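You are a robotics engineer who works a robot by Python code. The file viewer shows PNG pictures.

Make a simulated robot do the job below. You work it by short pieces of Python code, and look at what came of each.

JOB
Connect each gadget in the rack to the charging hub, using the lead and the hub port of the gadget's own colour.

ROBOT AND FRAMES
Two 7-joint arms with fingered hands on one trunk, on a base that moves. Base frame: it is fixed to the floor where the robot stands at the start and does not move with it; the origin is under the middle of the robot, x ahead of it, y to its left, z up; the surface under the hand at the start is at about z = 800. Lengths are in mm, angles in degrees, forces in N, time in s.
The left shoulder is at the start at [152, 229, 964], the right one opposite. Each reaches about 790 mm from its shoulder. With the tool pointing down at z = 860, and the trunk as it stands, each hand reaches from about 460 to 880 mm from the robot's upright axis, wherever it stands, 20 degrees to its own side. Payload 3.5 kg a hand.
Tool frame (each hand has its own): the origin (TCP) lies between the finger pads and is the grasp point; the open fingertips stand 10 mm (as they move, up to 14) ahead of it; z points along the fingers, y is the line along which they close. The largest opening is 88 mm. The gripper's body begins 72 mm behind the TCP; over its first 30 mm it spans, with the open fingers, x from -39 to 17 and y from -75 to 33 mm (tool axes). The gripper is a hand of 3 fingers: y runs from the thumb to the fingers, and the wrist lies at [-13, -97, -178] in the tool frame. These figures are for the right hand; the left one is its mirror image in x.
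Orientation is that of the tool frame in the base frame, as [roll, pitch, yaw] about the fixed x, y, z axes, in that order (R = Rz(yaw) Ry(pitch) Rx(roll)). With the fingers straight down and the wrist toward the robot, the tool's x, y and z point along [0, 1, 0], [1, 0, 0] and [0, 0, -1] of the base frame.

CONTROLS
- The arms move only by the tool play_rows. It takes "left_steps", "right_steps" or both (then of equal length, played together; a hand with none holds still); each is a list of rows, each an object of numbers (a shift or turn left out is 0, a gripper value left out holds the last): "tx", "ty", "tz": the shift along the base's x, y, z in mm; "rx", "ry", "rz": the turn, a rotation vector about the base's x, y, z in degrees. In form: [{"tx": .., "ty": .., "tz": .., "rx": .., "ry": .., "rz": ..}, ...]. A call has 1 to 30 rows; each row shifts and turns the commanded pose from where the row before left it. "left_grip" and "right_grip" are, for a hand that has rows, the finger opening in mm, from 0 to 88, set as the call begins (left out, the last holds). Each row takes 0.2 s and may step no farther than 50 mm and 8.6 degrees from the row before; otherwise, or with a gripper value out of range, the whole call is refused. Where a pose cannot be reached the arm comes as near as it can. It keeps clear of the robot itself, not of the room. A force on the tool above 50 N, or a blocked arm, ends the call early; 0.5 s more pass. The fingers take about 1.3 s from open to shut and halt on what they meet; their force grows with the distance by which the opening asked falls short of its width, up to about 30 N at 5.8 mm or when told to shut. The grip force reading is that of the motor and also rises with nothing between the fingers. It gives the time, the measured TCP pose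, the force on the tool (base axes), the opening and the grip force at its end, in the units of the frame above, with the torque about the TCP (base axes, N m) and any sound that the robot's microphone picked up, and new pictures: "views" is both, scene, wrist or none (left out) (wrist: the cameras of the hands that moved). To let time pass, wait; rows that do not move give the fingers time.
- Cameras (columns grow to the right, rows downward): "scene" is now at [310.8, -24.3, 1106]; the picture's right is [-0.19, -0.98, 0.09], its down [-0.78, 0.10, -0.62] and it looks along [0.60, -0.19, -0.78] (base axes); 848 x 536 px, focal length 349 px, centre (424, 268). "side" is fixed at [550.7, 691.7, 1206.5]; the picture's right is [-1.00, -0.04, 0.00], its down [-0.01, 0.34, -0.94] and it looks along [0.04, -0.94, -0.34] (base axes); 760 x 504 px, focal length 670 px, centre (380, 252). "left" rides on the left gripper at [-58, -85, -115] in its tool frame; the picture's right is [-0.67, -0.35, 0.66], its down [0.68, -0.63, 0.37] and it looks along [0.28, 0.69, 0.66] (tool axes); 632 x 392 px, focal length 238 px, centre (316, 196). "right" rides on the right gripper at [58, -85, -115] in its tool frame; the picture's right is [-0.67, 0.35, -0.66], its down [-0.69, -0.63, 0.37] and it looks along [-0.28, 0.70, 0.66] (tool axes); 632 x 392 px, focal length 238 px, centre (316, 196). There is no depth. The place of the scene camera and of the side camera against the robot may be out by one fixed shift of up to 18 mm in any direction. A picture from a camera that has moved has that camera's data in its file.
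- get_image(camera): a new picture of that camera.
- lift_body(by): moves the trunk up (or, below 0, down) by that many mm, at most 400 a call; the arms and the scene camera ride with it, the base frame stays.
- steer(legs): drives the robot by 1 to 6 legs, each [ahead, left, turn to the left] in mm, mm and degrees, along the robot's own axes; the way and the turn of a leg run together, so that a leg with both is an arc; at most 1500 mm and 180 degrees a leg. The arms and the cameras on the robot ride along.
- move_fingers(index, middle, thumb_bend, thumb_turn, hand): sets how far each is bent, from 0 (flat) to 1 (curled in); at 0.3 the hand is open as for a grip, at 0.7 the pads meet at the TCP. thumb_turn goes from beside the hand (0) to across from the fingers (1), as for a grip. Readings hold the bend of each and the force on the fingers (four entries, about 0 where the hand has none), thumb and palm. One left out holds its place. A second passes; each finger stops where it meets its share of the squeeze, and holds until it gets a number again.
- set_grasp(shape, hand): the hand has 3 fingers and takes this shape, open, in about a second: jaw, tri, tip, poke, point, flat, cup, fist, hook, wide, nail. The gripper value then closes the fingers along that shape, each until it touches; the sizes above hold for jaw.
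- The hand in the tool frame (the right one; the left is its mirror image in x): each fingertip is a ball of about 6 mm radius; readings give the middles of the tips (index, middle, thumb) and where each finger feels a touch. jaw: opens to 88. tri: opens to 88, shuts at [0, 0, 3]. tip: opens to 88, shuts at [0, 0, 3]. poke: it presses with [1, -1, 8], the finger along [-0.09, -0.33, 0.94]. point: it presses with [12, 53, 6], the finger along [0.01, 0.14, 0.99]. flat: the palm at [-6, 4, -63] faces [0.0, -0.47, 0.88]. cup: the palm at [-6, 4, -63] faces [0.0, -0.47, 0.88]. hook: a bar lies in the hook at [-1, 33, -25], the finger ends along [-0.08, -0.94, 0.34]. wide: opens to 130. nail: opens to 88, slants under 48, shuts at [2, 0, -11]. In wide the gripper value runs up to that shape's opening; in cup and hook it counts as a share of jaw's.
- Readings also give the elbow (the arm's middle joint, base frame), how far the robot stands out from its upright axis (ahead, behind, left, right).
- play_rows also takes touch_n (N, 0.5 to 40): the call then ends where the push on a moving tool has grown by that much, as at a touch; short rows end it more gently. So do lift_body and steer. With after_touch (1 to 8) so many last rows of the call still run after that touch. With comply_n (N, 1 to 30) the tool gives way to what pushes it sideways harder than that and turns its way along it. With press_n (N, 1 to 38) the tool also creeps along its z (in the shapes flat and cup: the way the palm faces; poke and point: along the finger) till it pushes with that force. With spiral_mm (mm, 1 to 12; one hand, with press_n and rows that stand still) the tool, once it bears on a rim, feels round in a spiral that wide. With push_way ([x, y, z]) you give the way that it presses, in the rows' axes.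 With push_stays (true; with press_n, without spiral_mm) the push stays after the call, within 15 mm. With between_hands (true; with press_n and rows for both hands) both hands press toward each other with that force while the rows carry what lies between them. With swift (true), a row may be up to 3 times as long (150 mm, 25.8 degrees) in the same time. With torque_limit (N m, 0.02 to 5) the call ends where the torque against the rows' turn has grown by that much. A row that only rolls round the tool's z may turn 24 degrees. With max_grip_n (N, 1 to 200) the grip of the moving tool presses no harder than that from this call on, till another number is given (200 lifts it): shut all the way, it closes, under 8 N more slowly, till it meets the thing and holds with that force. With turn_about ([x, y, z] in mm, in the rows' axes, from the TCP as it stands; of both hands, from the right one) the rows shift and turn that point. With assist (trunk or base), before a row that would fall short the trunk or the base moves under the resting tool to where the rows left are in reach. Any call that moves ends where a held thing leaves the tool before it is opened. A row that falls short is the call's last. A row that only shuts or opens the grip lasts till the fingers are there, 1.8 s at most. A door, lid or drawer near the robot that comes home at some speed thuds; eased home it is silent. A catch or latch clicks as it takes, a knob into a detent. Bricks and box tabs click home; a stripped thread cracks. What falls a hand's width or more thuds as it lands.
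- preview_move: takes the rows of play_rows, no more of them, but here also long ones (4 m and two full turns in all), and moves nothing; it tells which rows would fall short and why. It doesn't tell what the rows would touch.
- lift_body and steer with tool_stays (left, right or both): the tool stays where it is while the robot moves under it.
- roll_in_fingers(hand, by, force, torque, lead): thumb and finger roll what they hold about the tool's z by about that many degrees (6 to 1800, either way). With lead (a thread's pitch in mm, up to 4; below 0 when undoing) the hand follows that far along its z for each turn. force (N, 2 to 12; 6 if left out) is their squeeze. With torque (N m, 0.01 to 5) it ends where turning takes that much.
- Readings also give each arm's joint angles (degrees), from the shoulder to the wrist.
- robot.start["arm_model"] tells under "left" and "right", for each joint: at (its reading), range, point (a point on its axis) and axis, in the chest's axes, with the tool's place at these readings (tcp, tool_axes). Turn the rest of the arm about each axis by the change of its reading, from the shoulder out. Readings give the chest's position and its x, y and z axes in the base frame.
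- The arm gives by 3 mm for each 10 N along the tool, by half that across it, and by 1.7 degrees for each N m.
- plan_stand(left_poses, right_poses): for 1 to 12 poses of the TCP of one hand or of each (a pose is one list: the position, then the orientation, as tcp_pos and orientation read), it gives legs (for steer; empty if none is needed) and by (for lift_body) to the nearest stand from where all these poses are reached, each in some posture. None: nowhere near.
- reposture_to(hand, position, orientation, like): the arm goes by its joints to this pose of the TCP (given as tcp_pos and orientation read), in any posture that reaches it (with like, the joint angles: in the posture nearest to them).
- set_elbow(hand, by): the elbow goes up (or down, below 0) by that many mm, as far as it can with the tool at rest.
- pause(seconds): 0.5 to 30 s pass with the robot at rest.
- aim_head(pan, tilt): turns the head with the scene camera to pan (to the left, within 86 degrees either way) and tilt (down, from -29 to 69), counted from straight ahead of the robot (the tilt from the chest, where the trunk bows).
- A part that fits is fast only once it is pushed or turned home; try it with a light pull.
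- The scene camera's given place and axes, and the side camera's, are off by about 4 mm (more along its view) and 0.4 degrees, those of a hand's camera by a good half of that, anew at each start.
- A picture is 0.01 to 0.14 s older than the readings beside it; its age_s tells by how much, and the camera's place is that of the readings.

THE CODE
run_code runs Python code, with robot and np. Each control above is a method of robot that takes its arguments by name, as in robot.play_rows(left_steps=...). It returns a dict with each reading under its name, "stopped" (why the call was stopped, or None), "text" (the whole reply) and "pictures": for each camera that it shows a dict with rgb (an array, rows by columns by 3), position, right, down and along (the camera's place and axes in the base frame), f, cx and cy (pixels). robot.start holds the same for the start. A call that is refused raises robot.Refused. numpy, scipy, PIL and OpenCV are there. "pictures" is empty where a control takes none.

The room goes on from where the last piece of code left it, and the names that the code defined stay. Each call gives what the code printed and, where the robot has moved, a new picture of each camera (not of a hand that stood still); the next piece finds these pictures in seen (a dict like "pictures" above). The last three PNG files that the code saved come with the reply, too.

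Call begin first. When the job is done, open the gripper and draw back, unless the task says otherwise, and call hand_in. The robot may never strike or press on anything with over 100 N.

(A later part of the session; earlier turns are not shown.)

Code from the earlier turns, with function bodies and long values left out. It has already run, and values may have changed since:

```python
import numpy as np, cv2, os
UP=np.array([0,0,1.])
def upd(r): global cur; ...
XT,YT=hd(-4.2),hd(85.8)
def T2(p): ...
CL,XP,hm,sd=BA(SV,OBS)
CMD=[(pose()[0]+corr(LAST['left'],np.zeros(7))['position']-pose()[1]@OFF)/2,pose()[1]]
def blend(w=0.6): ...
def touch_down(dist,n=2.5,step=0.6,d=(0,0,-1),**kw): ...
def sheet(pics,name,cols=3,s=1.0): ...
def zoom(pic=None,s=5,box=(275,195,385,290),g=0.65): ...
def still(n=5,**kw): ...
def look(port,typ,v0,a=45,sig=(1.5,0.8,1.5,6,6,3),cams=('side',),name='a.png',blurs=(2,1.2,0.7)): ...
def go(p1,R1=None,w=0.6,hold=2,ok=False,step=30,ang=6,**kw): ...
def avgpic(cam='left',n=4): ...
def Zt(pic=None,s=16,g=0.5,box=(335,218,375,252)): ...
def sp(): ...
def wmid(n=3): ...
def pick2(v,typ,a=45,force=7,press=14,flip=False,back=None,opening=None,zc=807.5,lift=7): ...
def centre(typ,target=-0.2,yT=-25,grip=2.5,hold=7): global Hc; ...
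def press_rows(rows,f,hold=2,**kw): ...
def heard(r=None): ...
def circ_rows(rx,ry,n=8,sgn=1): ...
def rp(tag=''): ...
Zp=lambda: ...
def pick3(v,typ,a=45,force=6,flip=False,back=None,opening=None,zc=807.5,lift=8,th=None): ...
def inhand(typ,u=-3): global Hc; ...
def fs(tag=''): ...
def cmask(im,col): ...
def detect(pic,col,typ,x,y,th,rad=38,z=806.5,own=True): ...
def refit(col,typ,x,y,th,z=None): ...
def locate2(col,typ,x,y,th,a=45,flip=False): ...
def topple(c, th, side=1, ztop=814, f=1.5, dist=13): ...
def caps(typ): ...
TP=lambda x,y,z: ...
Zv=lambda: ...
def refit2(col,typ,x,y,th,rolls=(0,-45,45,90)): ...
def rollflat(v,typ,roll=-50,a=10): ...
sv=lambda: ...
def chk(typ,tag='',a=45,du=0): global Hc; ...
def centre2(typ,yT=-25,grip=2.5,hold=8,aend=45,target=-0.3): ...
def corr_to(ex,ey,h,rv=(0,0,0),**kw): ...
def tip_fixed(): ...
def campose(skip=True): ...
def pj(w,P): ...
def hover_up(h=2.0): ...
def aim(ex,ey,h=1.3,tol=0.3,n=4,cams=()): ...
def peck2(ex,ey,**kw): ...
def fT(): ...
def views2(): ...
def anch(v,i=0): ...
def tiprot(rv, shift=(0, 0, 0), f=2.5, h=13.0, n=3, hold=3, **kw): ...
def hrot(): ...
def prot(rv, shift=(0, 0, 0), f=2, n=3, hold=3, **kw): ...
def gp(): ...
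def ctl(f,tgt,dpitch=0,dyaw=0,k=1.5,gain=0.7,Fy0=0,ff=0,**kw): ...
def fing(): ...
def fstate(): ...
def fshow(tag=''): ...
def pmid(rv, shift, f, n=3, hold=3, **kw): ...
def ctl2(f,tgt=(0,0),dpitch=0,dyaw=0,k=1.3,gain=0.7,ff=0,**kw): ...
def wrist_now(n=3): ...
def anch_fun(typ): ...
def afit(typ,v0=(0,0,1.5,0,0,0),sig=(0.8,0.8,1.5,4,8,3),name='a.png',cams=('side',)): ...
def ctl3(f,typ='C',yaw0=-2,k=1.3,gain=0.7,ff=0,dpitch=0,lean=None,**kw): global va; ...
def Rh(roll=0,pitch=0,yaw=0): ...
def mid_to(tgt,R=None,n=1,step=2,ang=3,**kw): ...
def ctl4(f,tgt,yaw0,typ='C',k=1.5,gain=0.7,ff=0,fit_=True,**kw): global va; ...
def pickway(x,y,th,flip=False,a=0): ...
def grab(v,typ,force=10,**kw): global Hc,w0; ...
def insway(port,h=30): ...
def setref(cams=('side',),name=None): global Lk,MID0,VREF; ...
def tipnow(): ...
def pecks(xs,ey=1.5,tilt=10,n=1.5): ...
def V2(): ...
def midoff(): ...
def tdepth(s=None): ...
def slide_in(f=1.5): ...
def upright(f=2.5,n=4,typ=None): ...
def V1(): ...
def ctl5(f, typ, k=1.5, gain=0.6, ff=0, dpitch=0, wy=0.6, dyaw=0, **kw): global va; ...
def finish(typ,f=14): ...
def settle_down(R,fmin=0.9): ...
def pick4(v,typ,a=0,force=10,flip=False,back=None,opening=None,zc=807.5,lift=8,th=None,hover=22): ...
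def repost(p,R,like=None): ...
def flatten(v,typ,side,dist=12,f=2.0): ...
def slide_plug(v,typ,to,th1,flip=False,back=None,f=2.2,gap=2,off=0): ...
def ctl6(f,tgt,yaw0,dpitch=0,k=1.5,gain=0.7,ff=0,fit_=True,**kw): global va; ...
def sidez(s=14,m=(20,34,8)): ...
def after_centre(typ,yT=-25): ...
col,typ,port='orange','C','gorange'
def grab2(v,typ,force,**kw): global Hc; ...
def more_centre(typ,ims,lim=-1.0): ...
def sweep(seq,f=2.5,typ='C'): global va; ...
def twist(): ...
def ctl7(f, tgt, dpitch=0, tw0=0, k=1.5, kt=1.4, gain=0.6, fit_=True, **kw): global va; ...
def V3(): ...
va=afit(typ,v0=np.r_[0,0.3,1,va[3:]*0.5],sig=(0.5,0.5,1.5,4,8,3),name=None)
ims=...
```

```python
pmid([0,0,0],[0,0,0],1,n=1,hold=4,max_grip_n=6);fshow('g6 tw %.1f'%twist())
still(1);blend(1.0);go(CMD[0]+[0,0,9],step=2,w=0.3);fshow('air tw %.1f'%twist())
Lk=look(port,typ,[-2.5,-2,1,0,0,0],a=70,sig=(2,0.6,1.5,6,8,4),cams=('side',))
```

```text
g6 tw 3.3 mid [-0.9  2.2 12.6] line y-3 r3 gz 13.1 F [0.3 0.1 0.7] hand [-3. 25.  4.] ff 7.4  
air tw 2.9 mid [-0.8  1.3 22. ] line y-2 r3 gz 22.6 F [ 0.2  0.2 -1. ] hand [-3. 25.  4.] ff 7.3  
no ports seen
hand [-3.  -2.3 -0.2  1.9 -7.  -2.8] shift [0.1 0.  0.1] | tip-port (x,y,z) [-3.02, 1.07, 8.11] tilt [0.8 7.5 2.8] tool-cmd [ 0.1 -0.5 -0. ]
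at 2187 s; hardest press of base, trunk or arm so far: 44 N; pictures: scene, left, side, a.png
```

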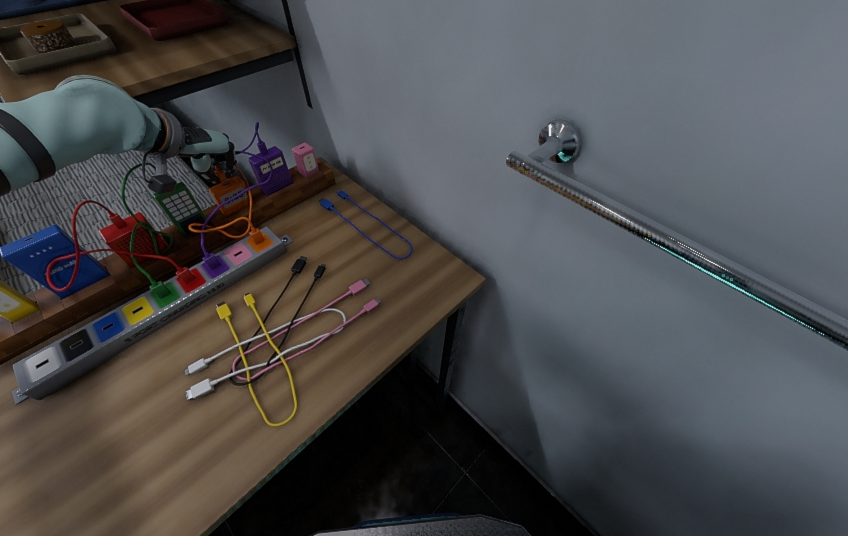

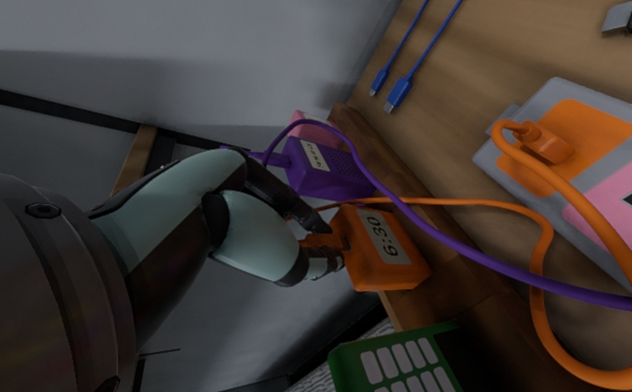

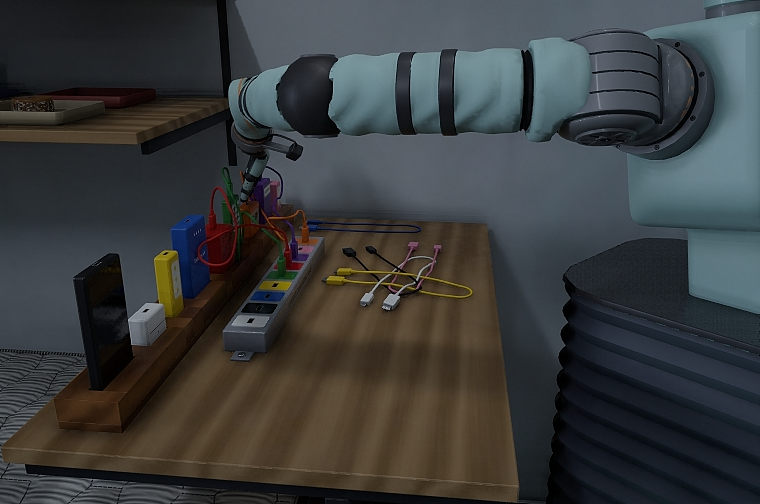

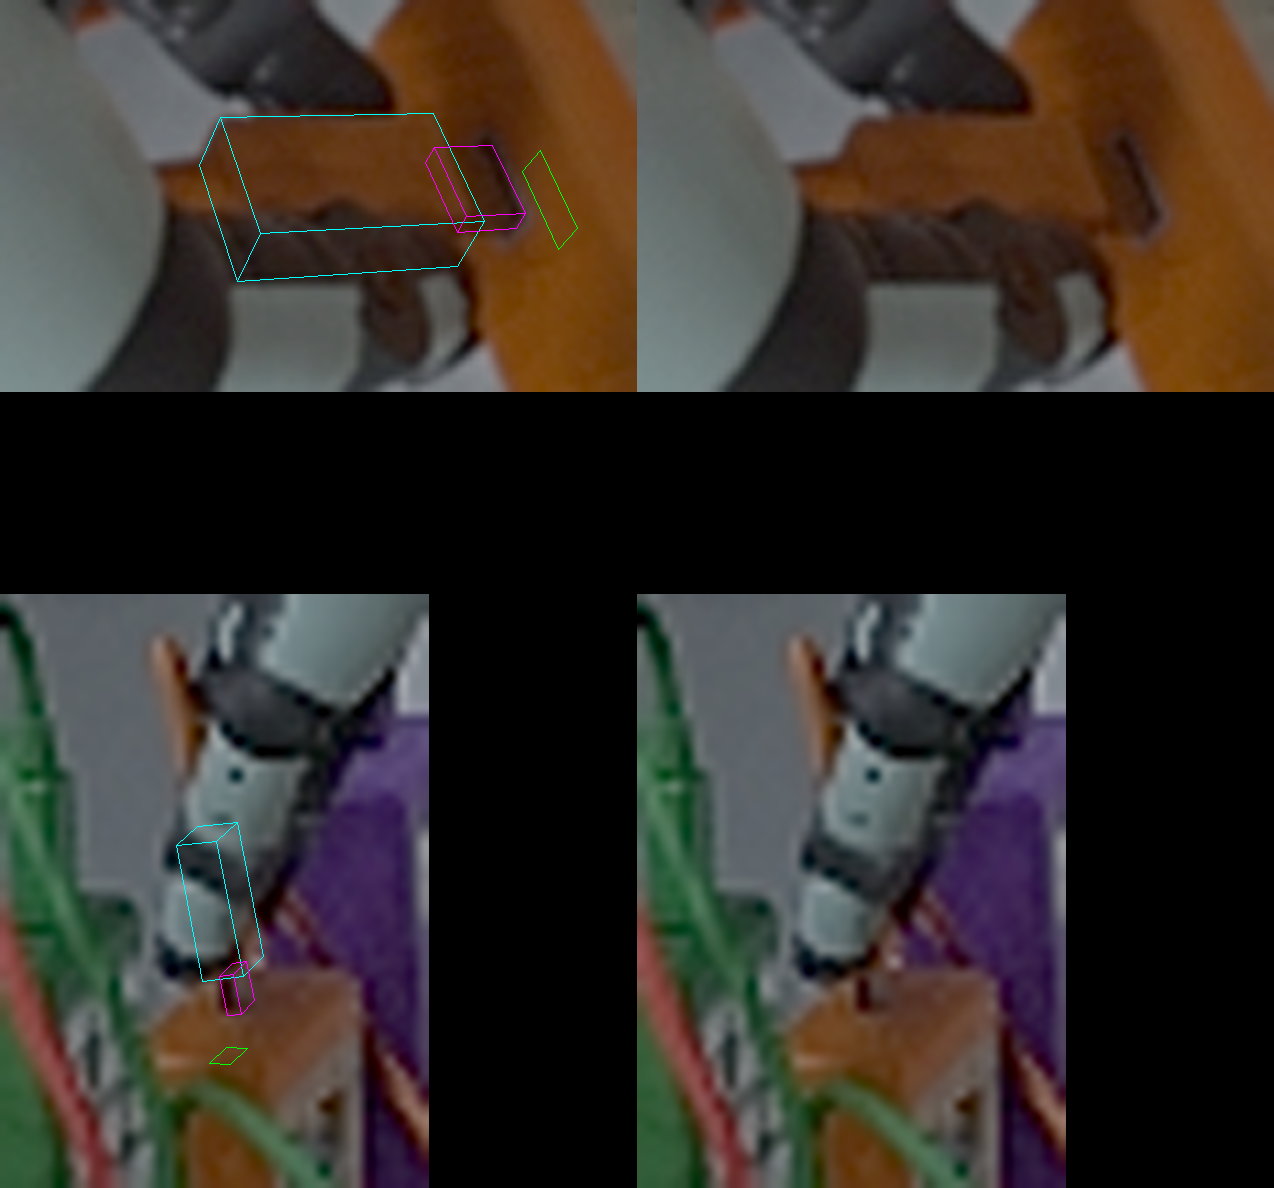

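```python
ims=[]
go(CMD[0]+[0,0,-5],step=1.2,w=0.0);fshow('dn')
r=touch_down(7,n=1.8,step=0.4);still(3);fshow('down');print(r['stopped'])
pmid([0,0,0],[0,0,0],1.5,n=1,hold=4);fshow('rest tw %.1f'%twist())
va=afit(typ,v0=np.r_[0,0.3,2,0,0,0],sig=(0.8,0.8,1.5,4,8,3),name='a.png')
sheet(V1()+sidez(s=10,m=(20,30,24)),'b.png',3)
```

```text
dn mid [-1.6  1.4 16.7] line y-2 r3 gz 17.3 F [-0.1 -0.1 -0.5] hand [-3. 25.  4.] ff 7.2  
down mid [-0.6  2.8 13.1] line y-4 r2 gz 13.7 F [0.3 0.6 0.7] hand [-3. 25.  4.] ff 7.4  
stopped in row 11 (left hand): the force on the tool changed by as much as was asked; the commanded pose now lies on the row's line, as far along as the tool got
rest tw 3.6 mid [-0.9  2.6 12.9] line y-4 r2 gz 13.4 F [0.3 0.5 1. ] hand [-3. 25.  4.] ff 7.2  
afit port [-0.7  0.2] depth 1.6 tilt [ 1.   5.3 -0.8] sd [0.4 0.4 0.4 1.5 1.7 2.3]
at 2193 s; hardest press of base, trunk or arm so far: 44 N; pictures: scene, left, side, a.png, b.png
```

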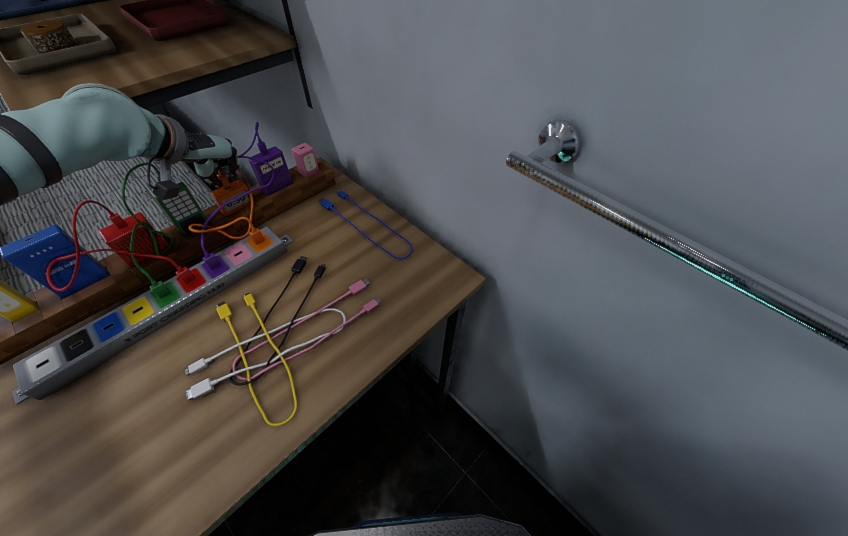

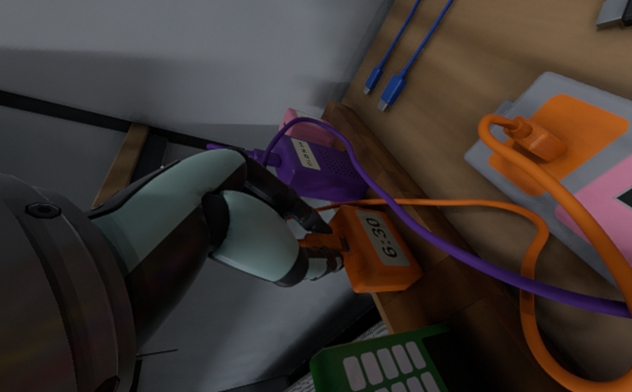

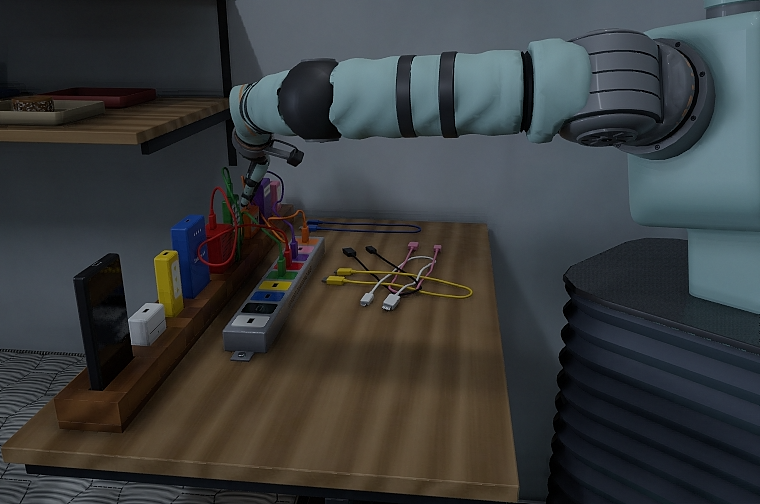

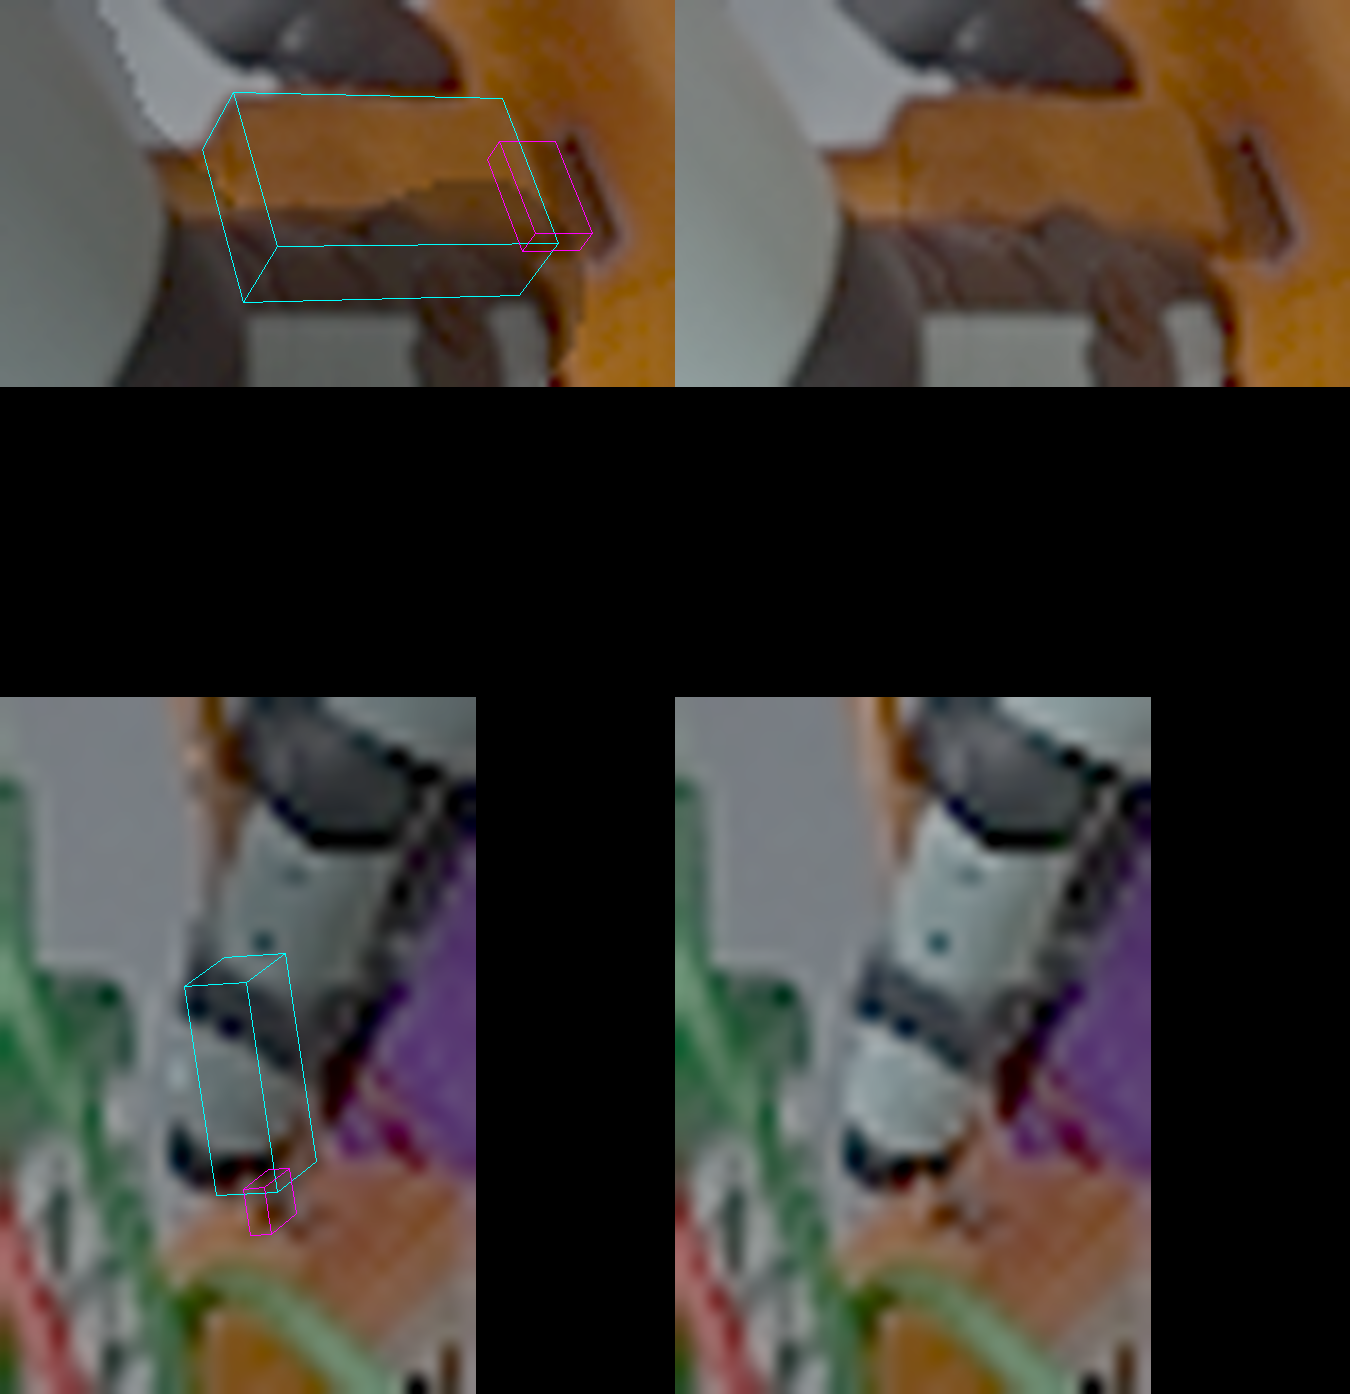

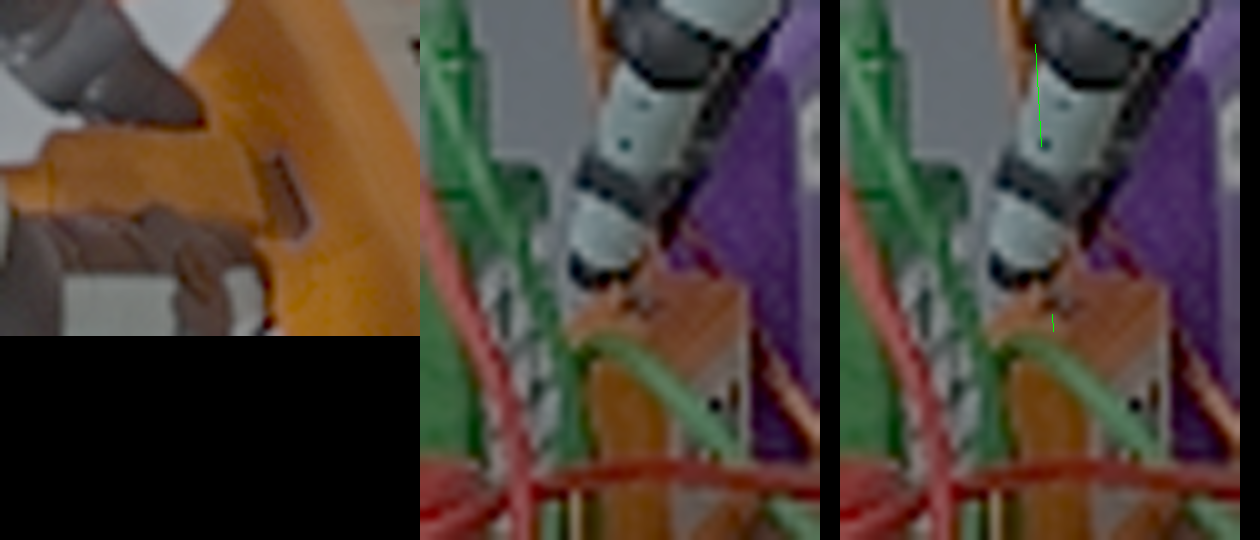

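```python
still(1);blend(1.0);still(6,left_grip=17,max_grip_n=200);fshow('open tw %.1f'%twist());ims=V1()
mid_to((-3,1.0,24),Rh(2,20,0));ims+=V1()
va=afit(typ,v0=np.r_[0,0.3,2,0,0,0],sig=(0.8,0.8,1.5,4,8,3),name='a.png')
sheet(ims+sidez(s=10,m=(20,30,12)),'b.png',4)
```

```text
open tw 0.5 mid [-2.9 -1.1 12.6] line y4 r-0 gz 13.5 F [0.1 0.2 0.2] hand [-3. 25.  4.] ff 0.1  
mid_to mid [-1.5  0.9 22.9] line y-0 r4 gz 23.6 F [-0.  -0.2  0.1] hand [ 2. 20.  0.] ff 0.1  
afit port [0.6 2.2] depth 0.2 tilt [-2.  -8.   4.2] sd [0.2 0.2 0.3 0.7 0.7 1.3]
at 2198 s; hardest press of base, trunk or arm so far: 44 N; pictures: scene, left, side, a.png, b.png
```

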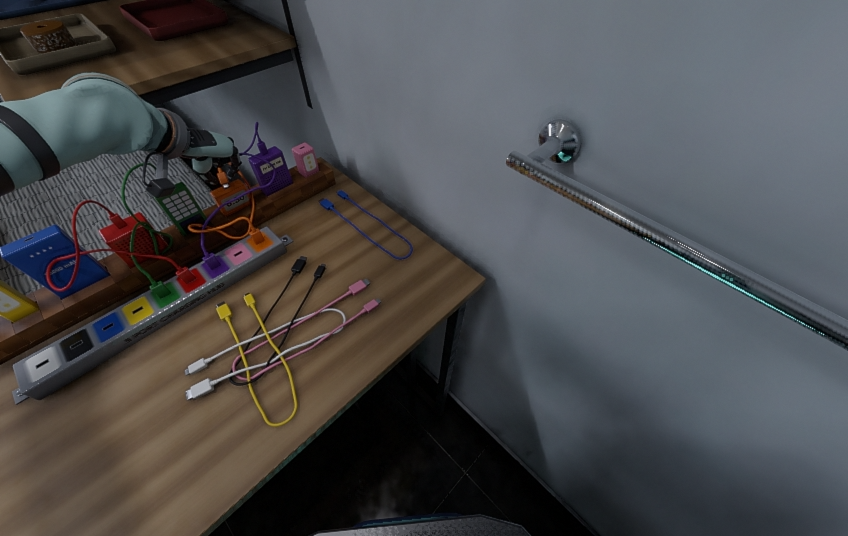

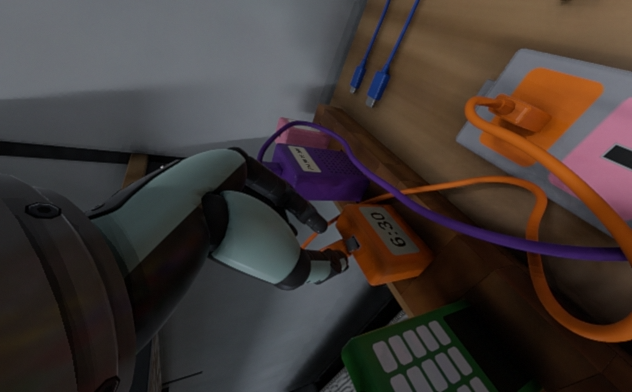

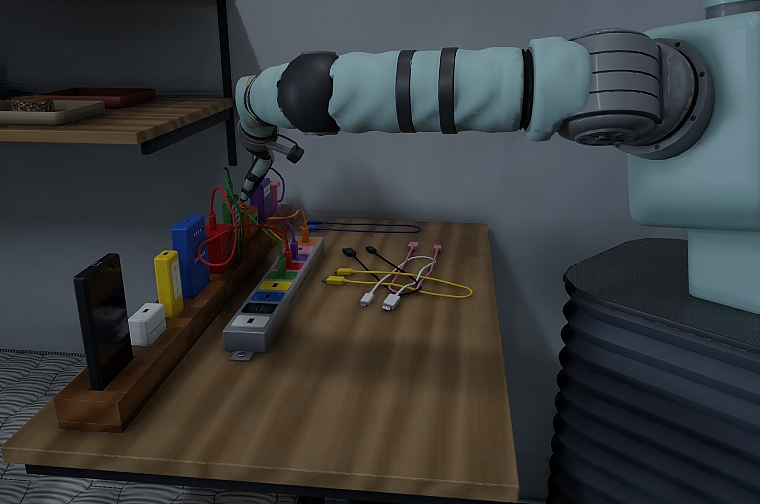

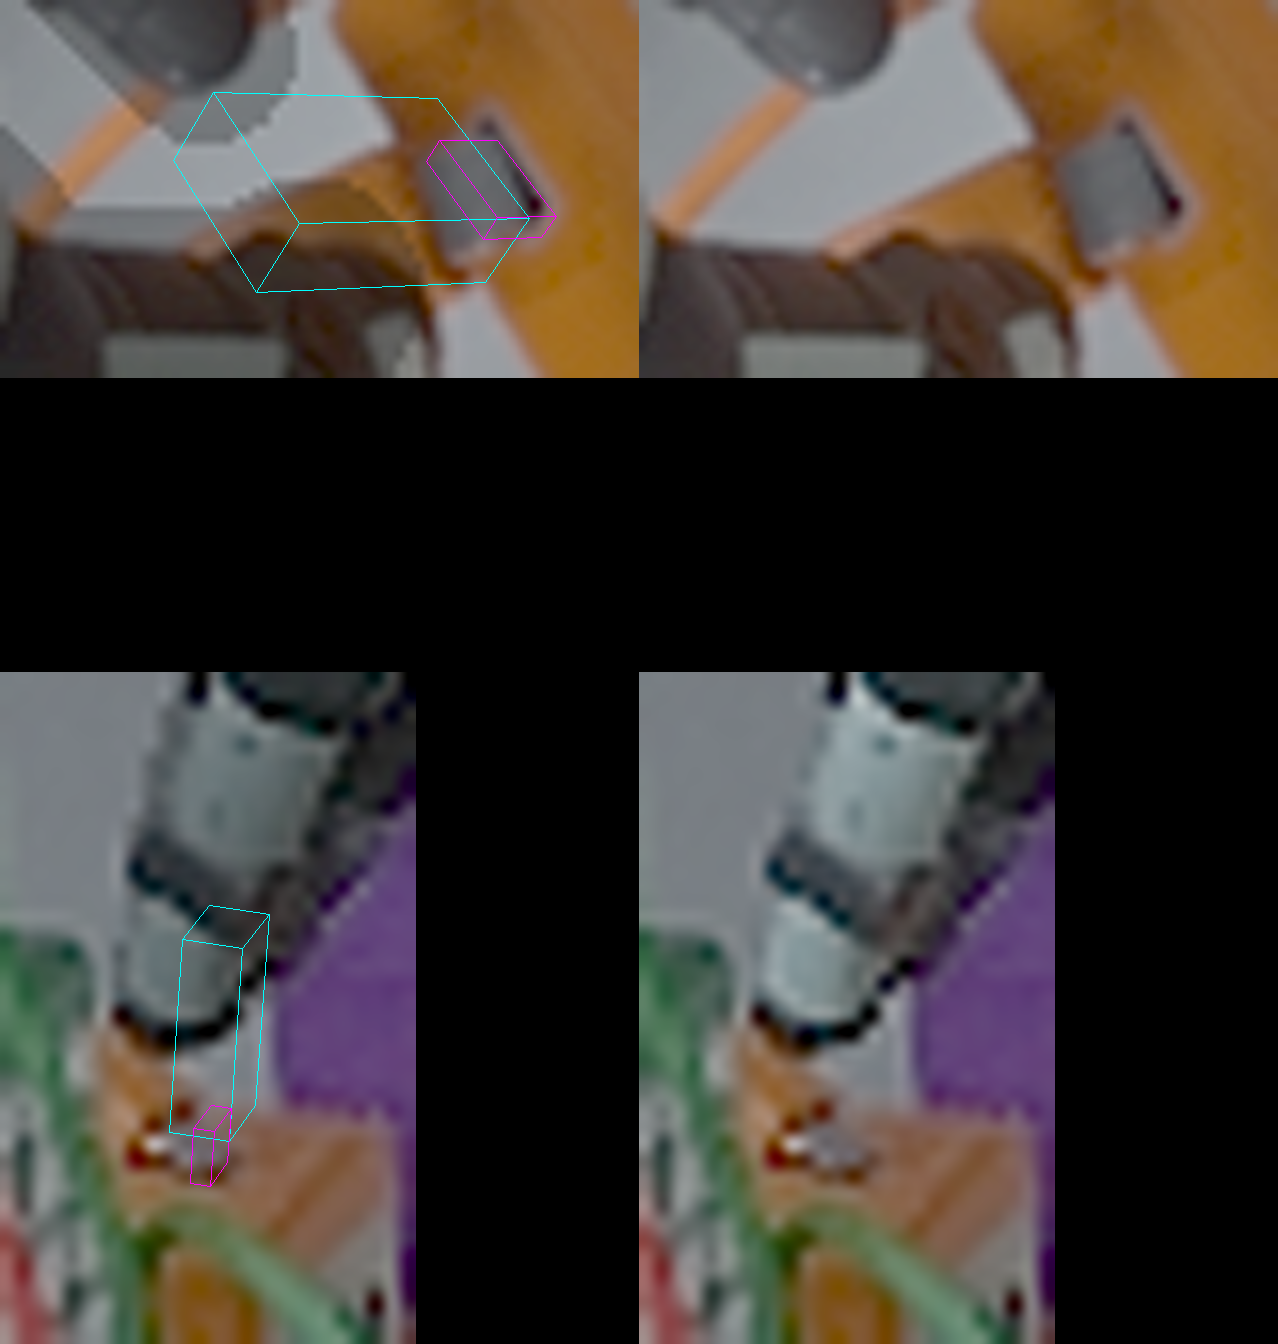

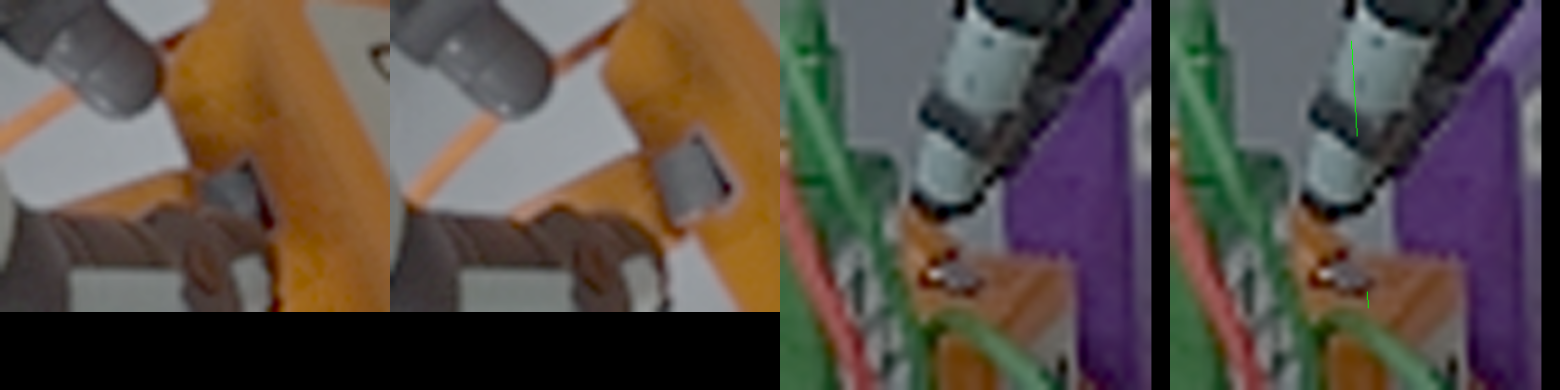

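```python
mid_to((-12,12,42),Rh(2,14,0),step=4)
w,k=wrist_now(3);print(k)
va=afit(typ,v0=np.r_[0,0,1.0,0,48,0],sig=(1,1,1.5,6,12,5),name='a.png')
sheet([zoom(avgpic(n=3),6,(300,190,400,300),0.5)]+sidez(s=12,m=(26,30,14)),'b.png',3)
```

```text
mid_to mid [-11.8  11.8  43.2] line y0 r4 gz 43.9 F [ 0.4  0.2 -0.3] hand [ 2. 14.  0.] ff 0.0  
2
afit port [0.1 1. ] depth -0.8 tilt [  6.9  56.6 -11.1] sd [0.1 0.1 0.1 0.8 0.8 1.6]
at 2200 s; hardest press of base, trunk or arm so far: 44 N; pictures: scene, left, side, a.png, b.png
```

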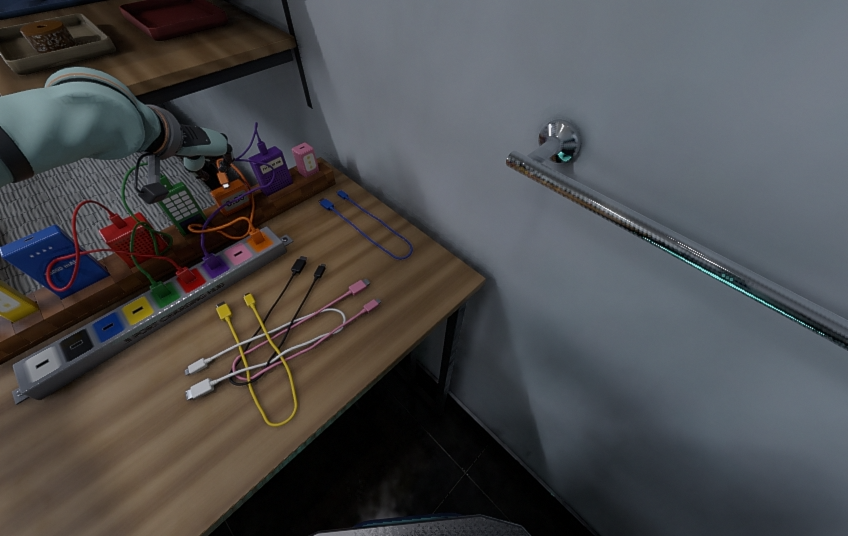

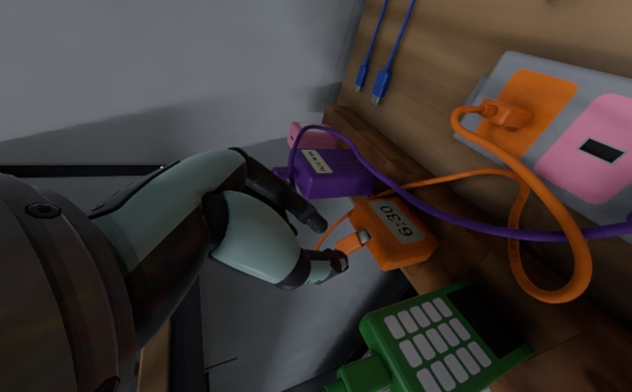

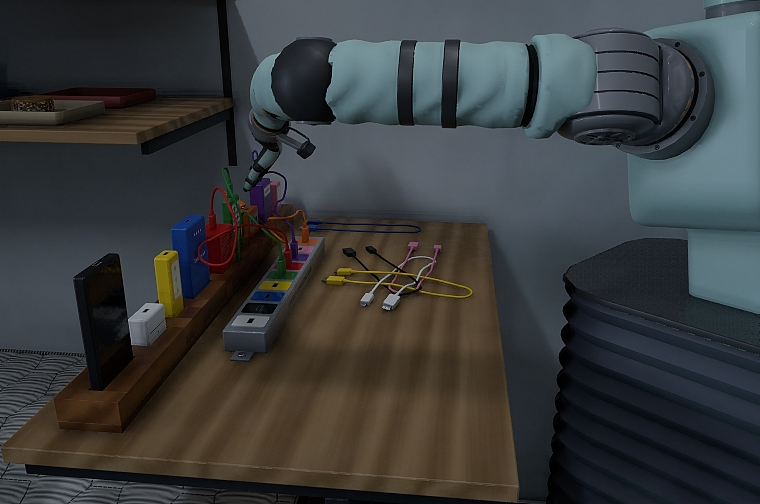

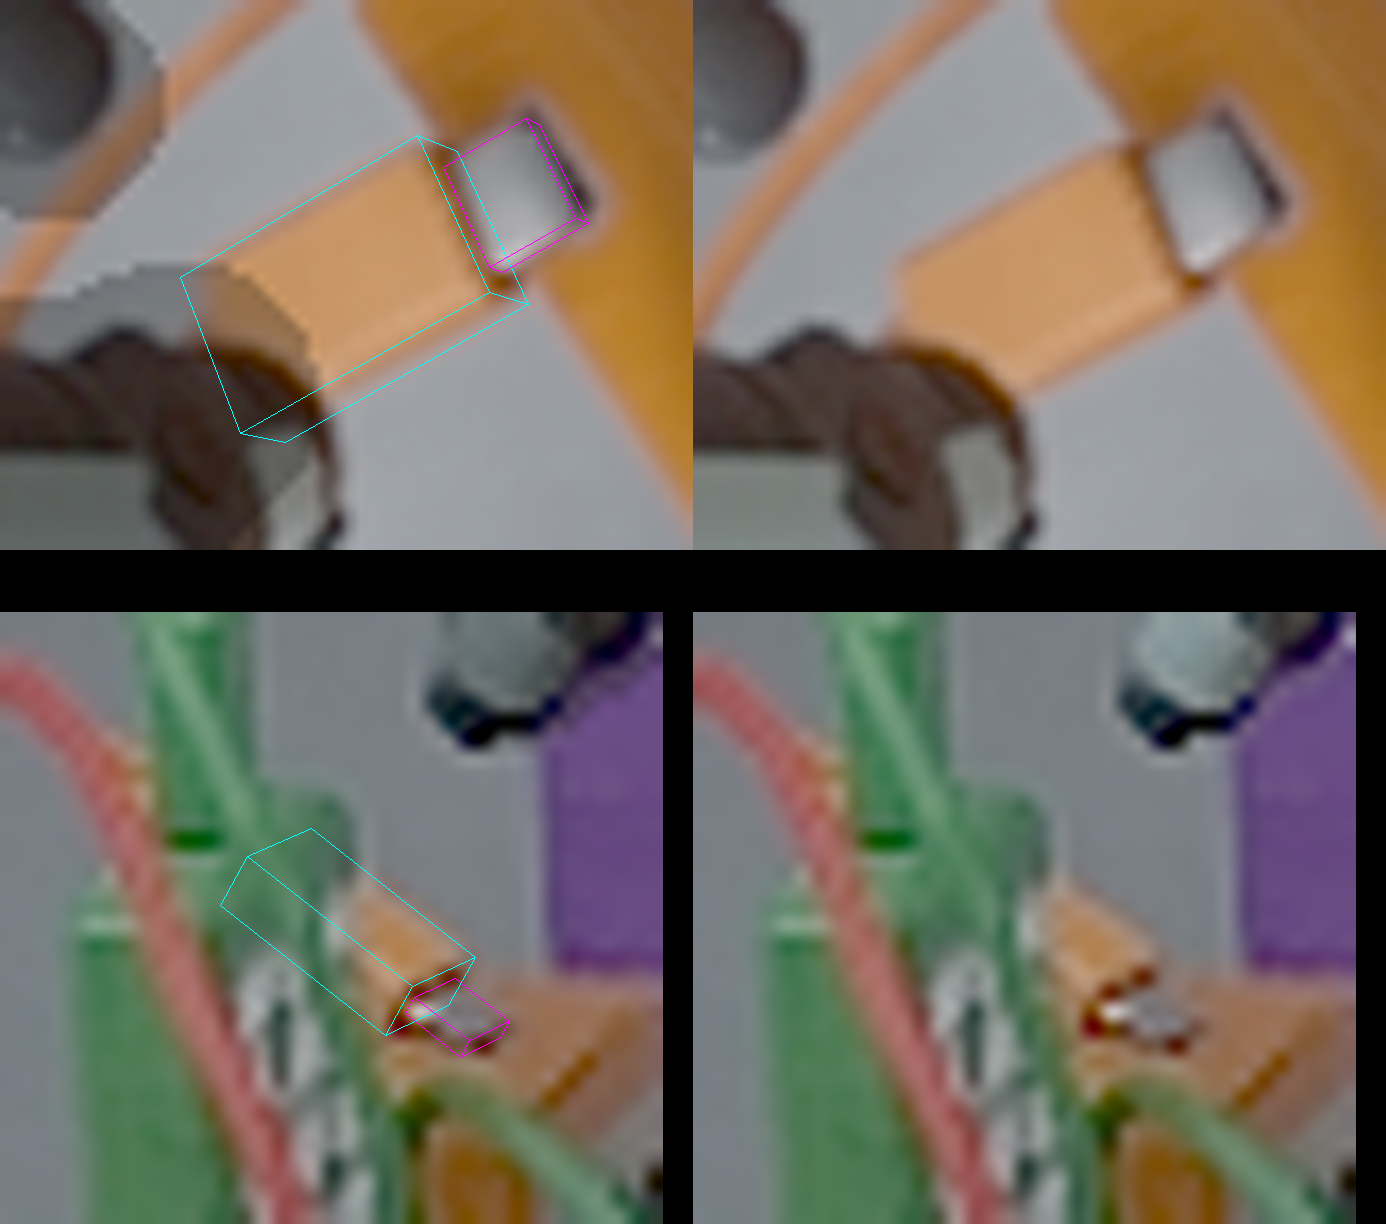

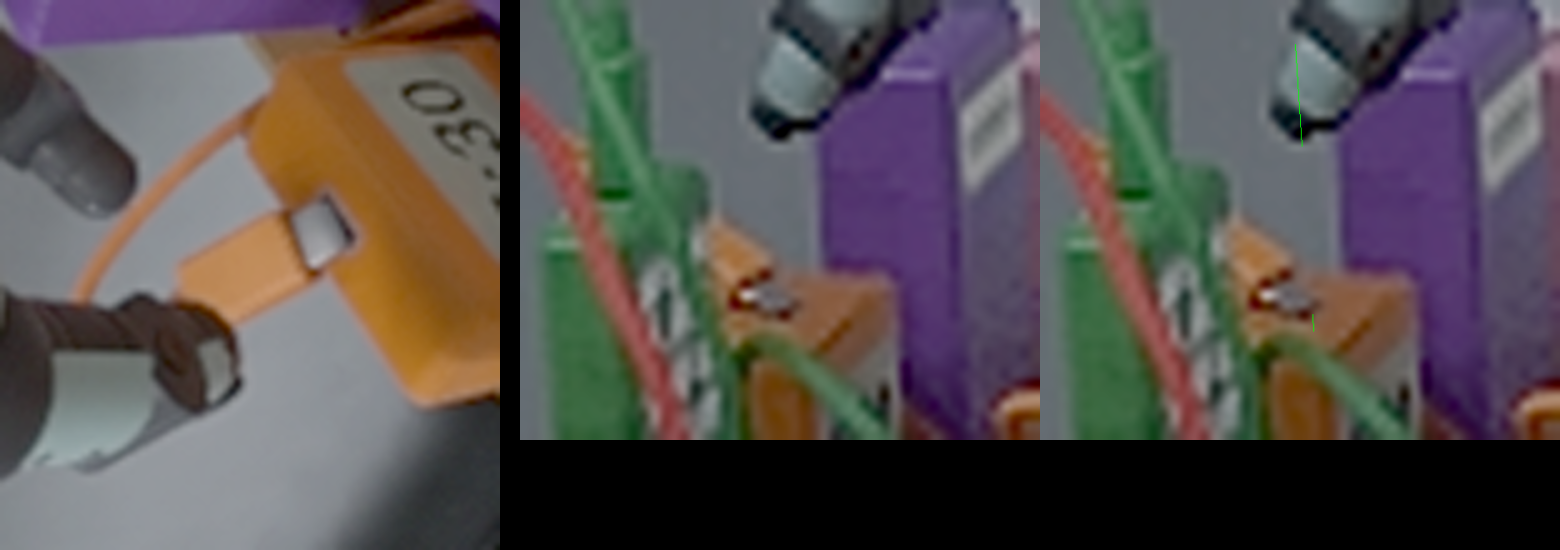

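```python
o_,A_,d_=anch_fun(typ)(va);c_=o_-A_[:,0]*12.0
print(T2(c_-XP[port]).round(1),T2(A_[:,0]).round(2),T2(A_[:,1]).round(2))
va2=afit(typ,v0=np.r_[0,0.3,0.0,2,54,-3],sig=(0.6,0.6,1.0,3,8,3),name='a.png')
o_,A_,d_=anch_fun(typ)(va2);c_=o_-A_[:,0]*12.0
print(T2(c_-XP[port]).round(1),T2(A_[:,0]).round(2),T2(A_[:,1]).round(2))
tg=T2(c_-XP[port]);still(3,left_grip=20)
Rg=Rh(0,20,-2)
mid_to(tg+[-5,0,16],Rg,step=4);ims=V1()
mid_to(tg+[-2,0,6],Rg,step=2);ims+=V1()
sheet(ims+sidez(s=10,m=(26,30,14)),'b.png',4)
```

```text
[15.8 -2.6 10.5] [-0.8  0.2 -0.6] [-0.2 -1.  -0. ]
afit port [0.1 0.9] depth -0.9 tilt [  7.6  58.1 -10. ] sd [0.1 0.1 0.1 0.8 0.8 1.4]
[16.1 -2.8 10.1] [-0.8  0.2 -0.5] [-0.2 -1.  -0. ]
mid_to mid [10.4 -3.1 26. ] line y0 r3 gz 27.0 F [ 0.1 -0.1 -0.1] hand [-0. 20. -2.] ff 0.0  
mid_to mid [13.5  0.1 16.1] line y0 r3 gz 17.2 F [-0.2  0.1  0.1] hand [-0. 20. -2.] ff 0.1
at 2205 s; hardest press of base, trunk or arm so far: 44 N; pictures: scene, left, side, a.png, b.png
```

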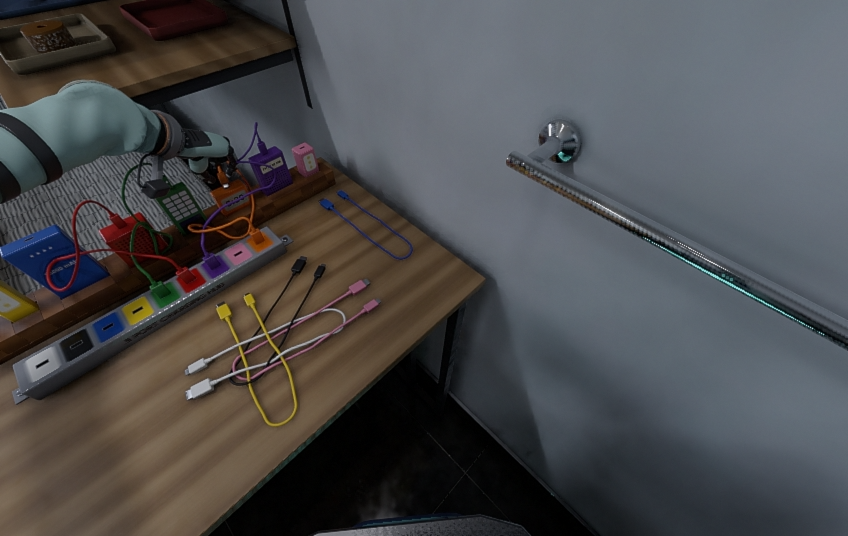

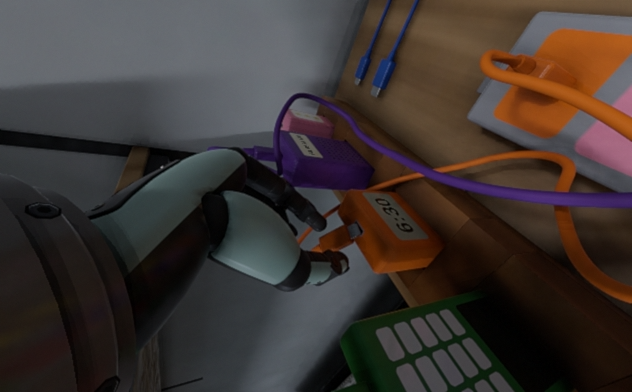

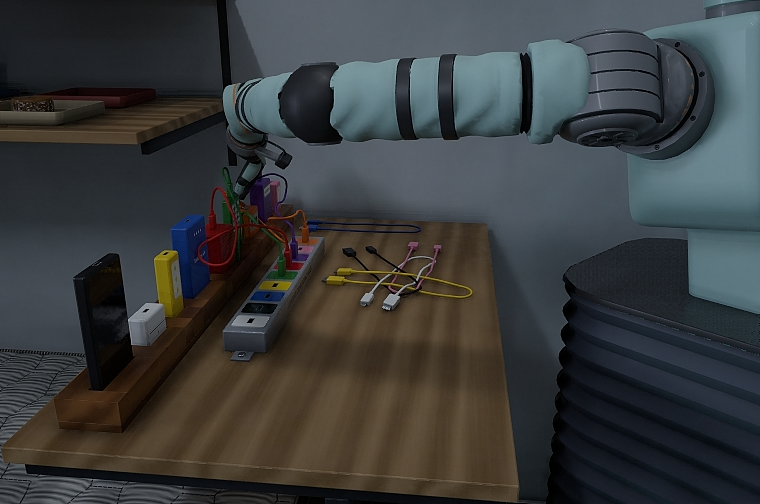

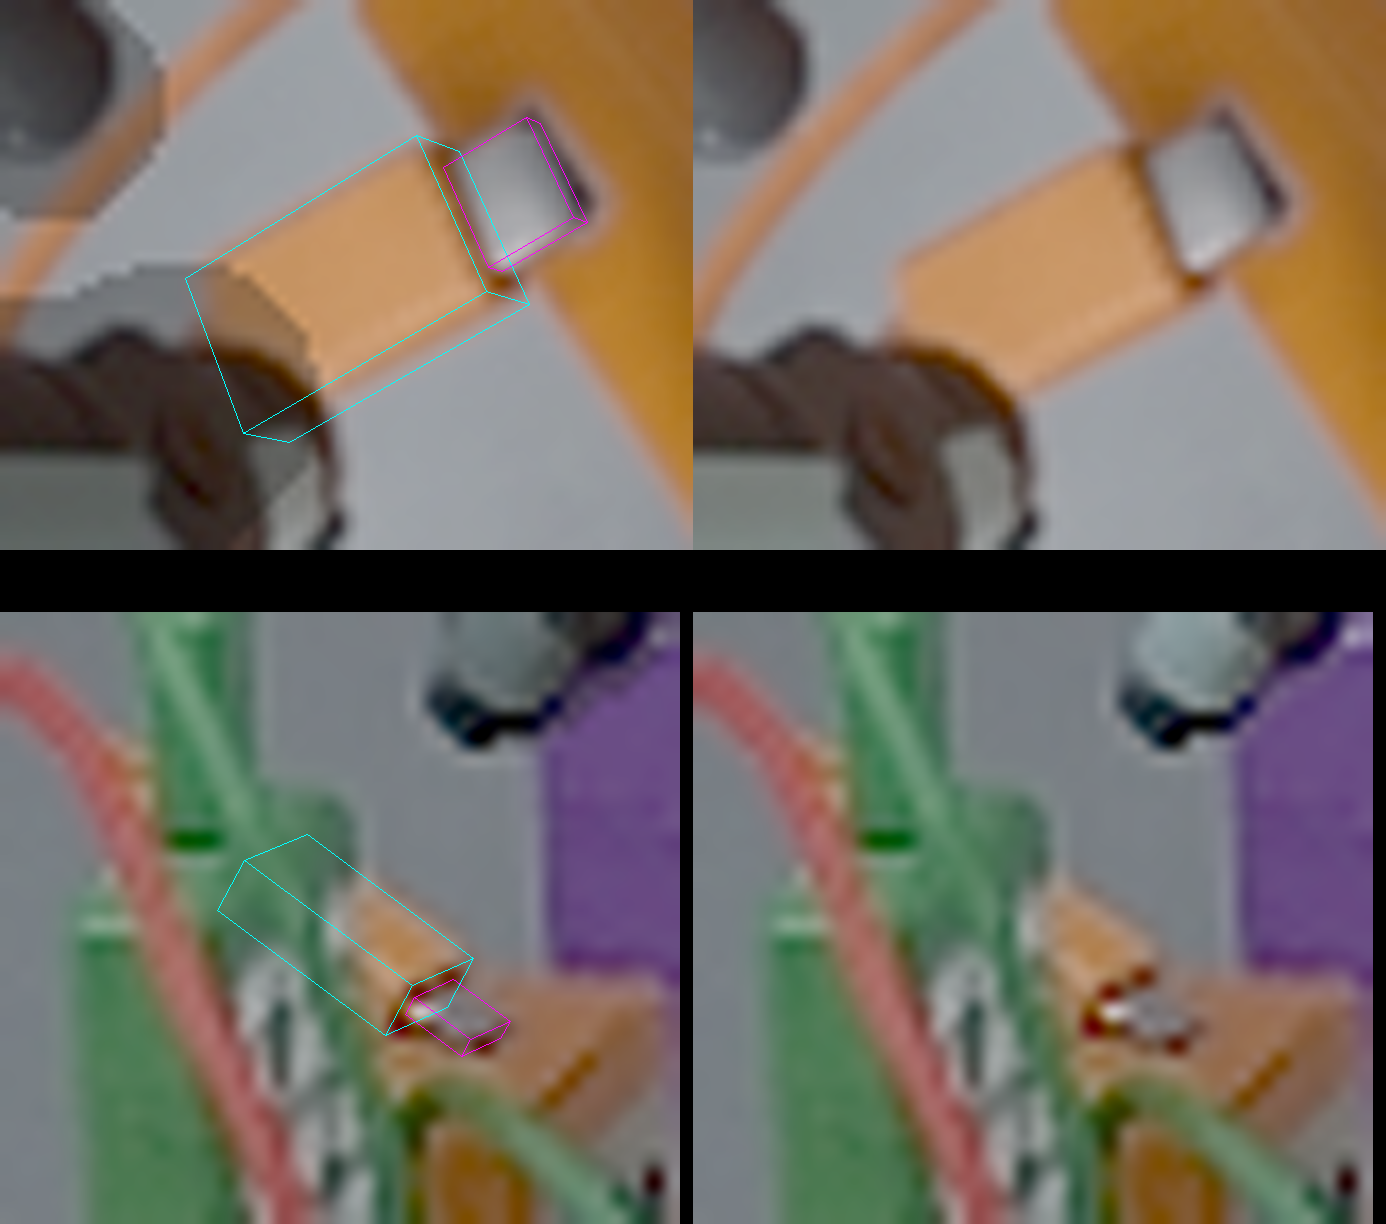

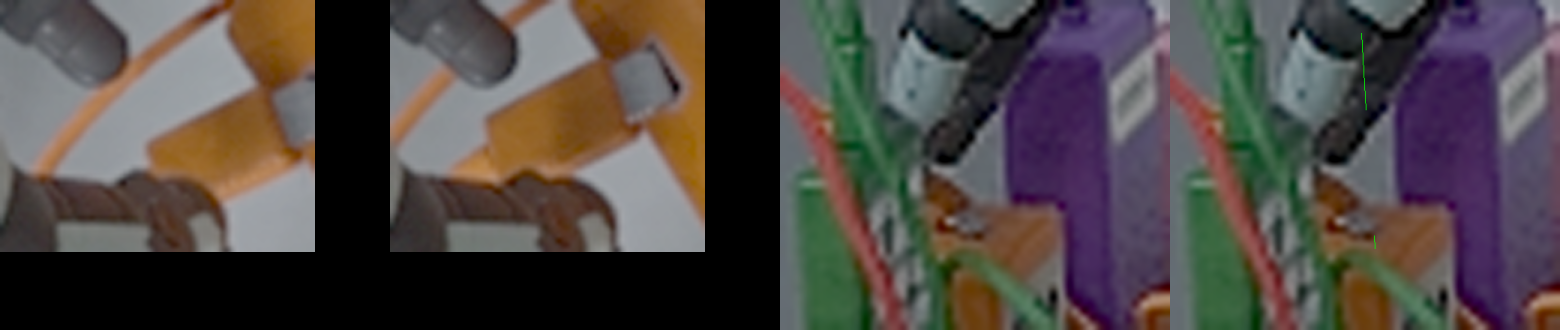

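```python
va3=afit(typ,v0=va2,sig=(0.8,0.8,1.0,4,5,4),name='a.png')
o_,A_,d_=anch_fun(typ)(va3);c_=o_-A_[:,0]*12.0;tg=T2(c_-XP[port]);print(tg.round(1),T2(A_[:,0]).round(2),T2(A_[:,1]).round(2))
Rg=Rh(0,20,-6)
mid_to(tg+[0,0.8,0.3],Rg,step=1.5,n=1);ims=V1()
sheet(ims,'b.png',4)
```

```text
afit port [-1.2  2.3] depth -1.0 tilt [  5.3  65.9 -20.4] sd [0.1 0.1 0.1 0.7 0.6 1.2]
[15.8 -2.6  8. ] [-0.9  0.2 -0.4] [-0.3 -0.9  0.1]
mid_to mid [16.7 -3.   8.7] line y-4 r2 gz 9.7 F [-0.1 -0.1  0.1] hand [-0. 20. -6.] ff 0.1
at 2207 s; hardest press of base, trunk or arm so far: 44 N; pictures: scene, left, side, a.png, b.png
```

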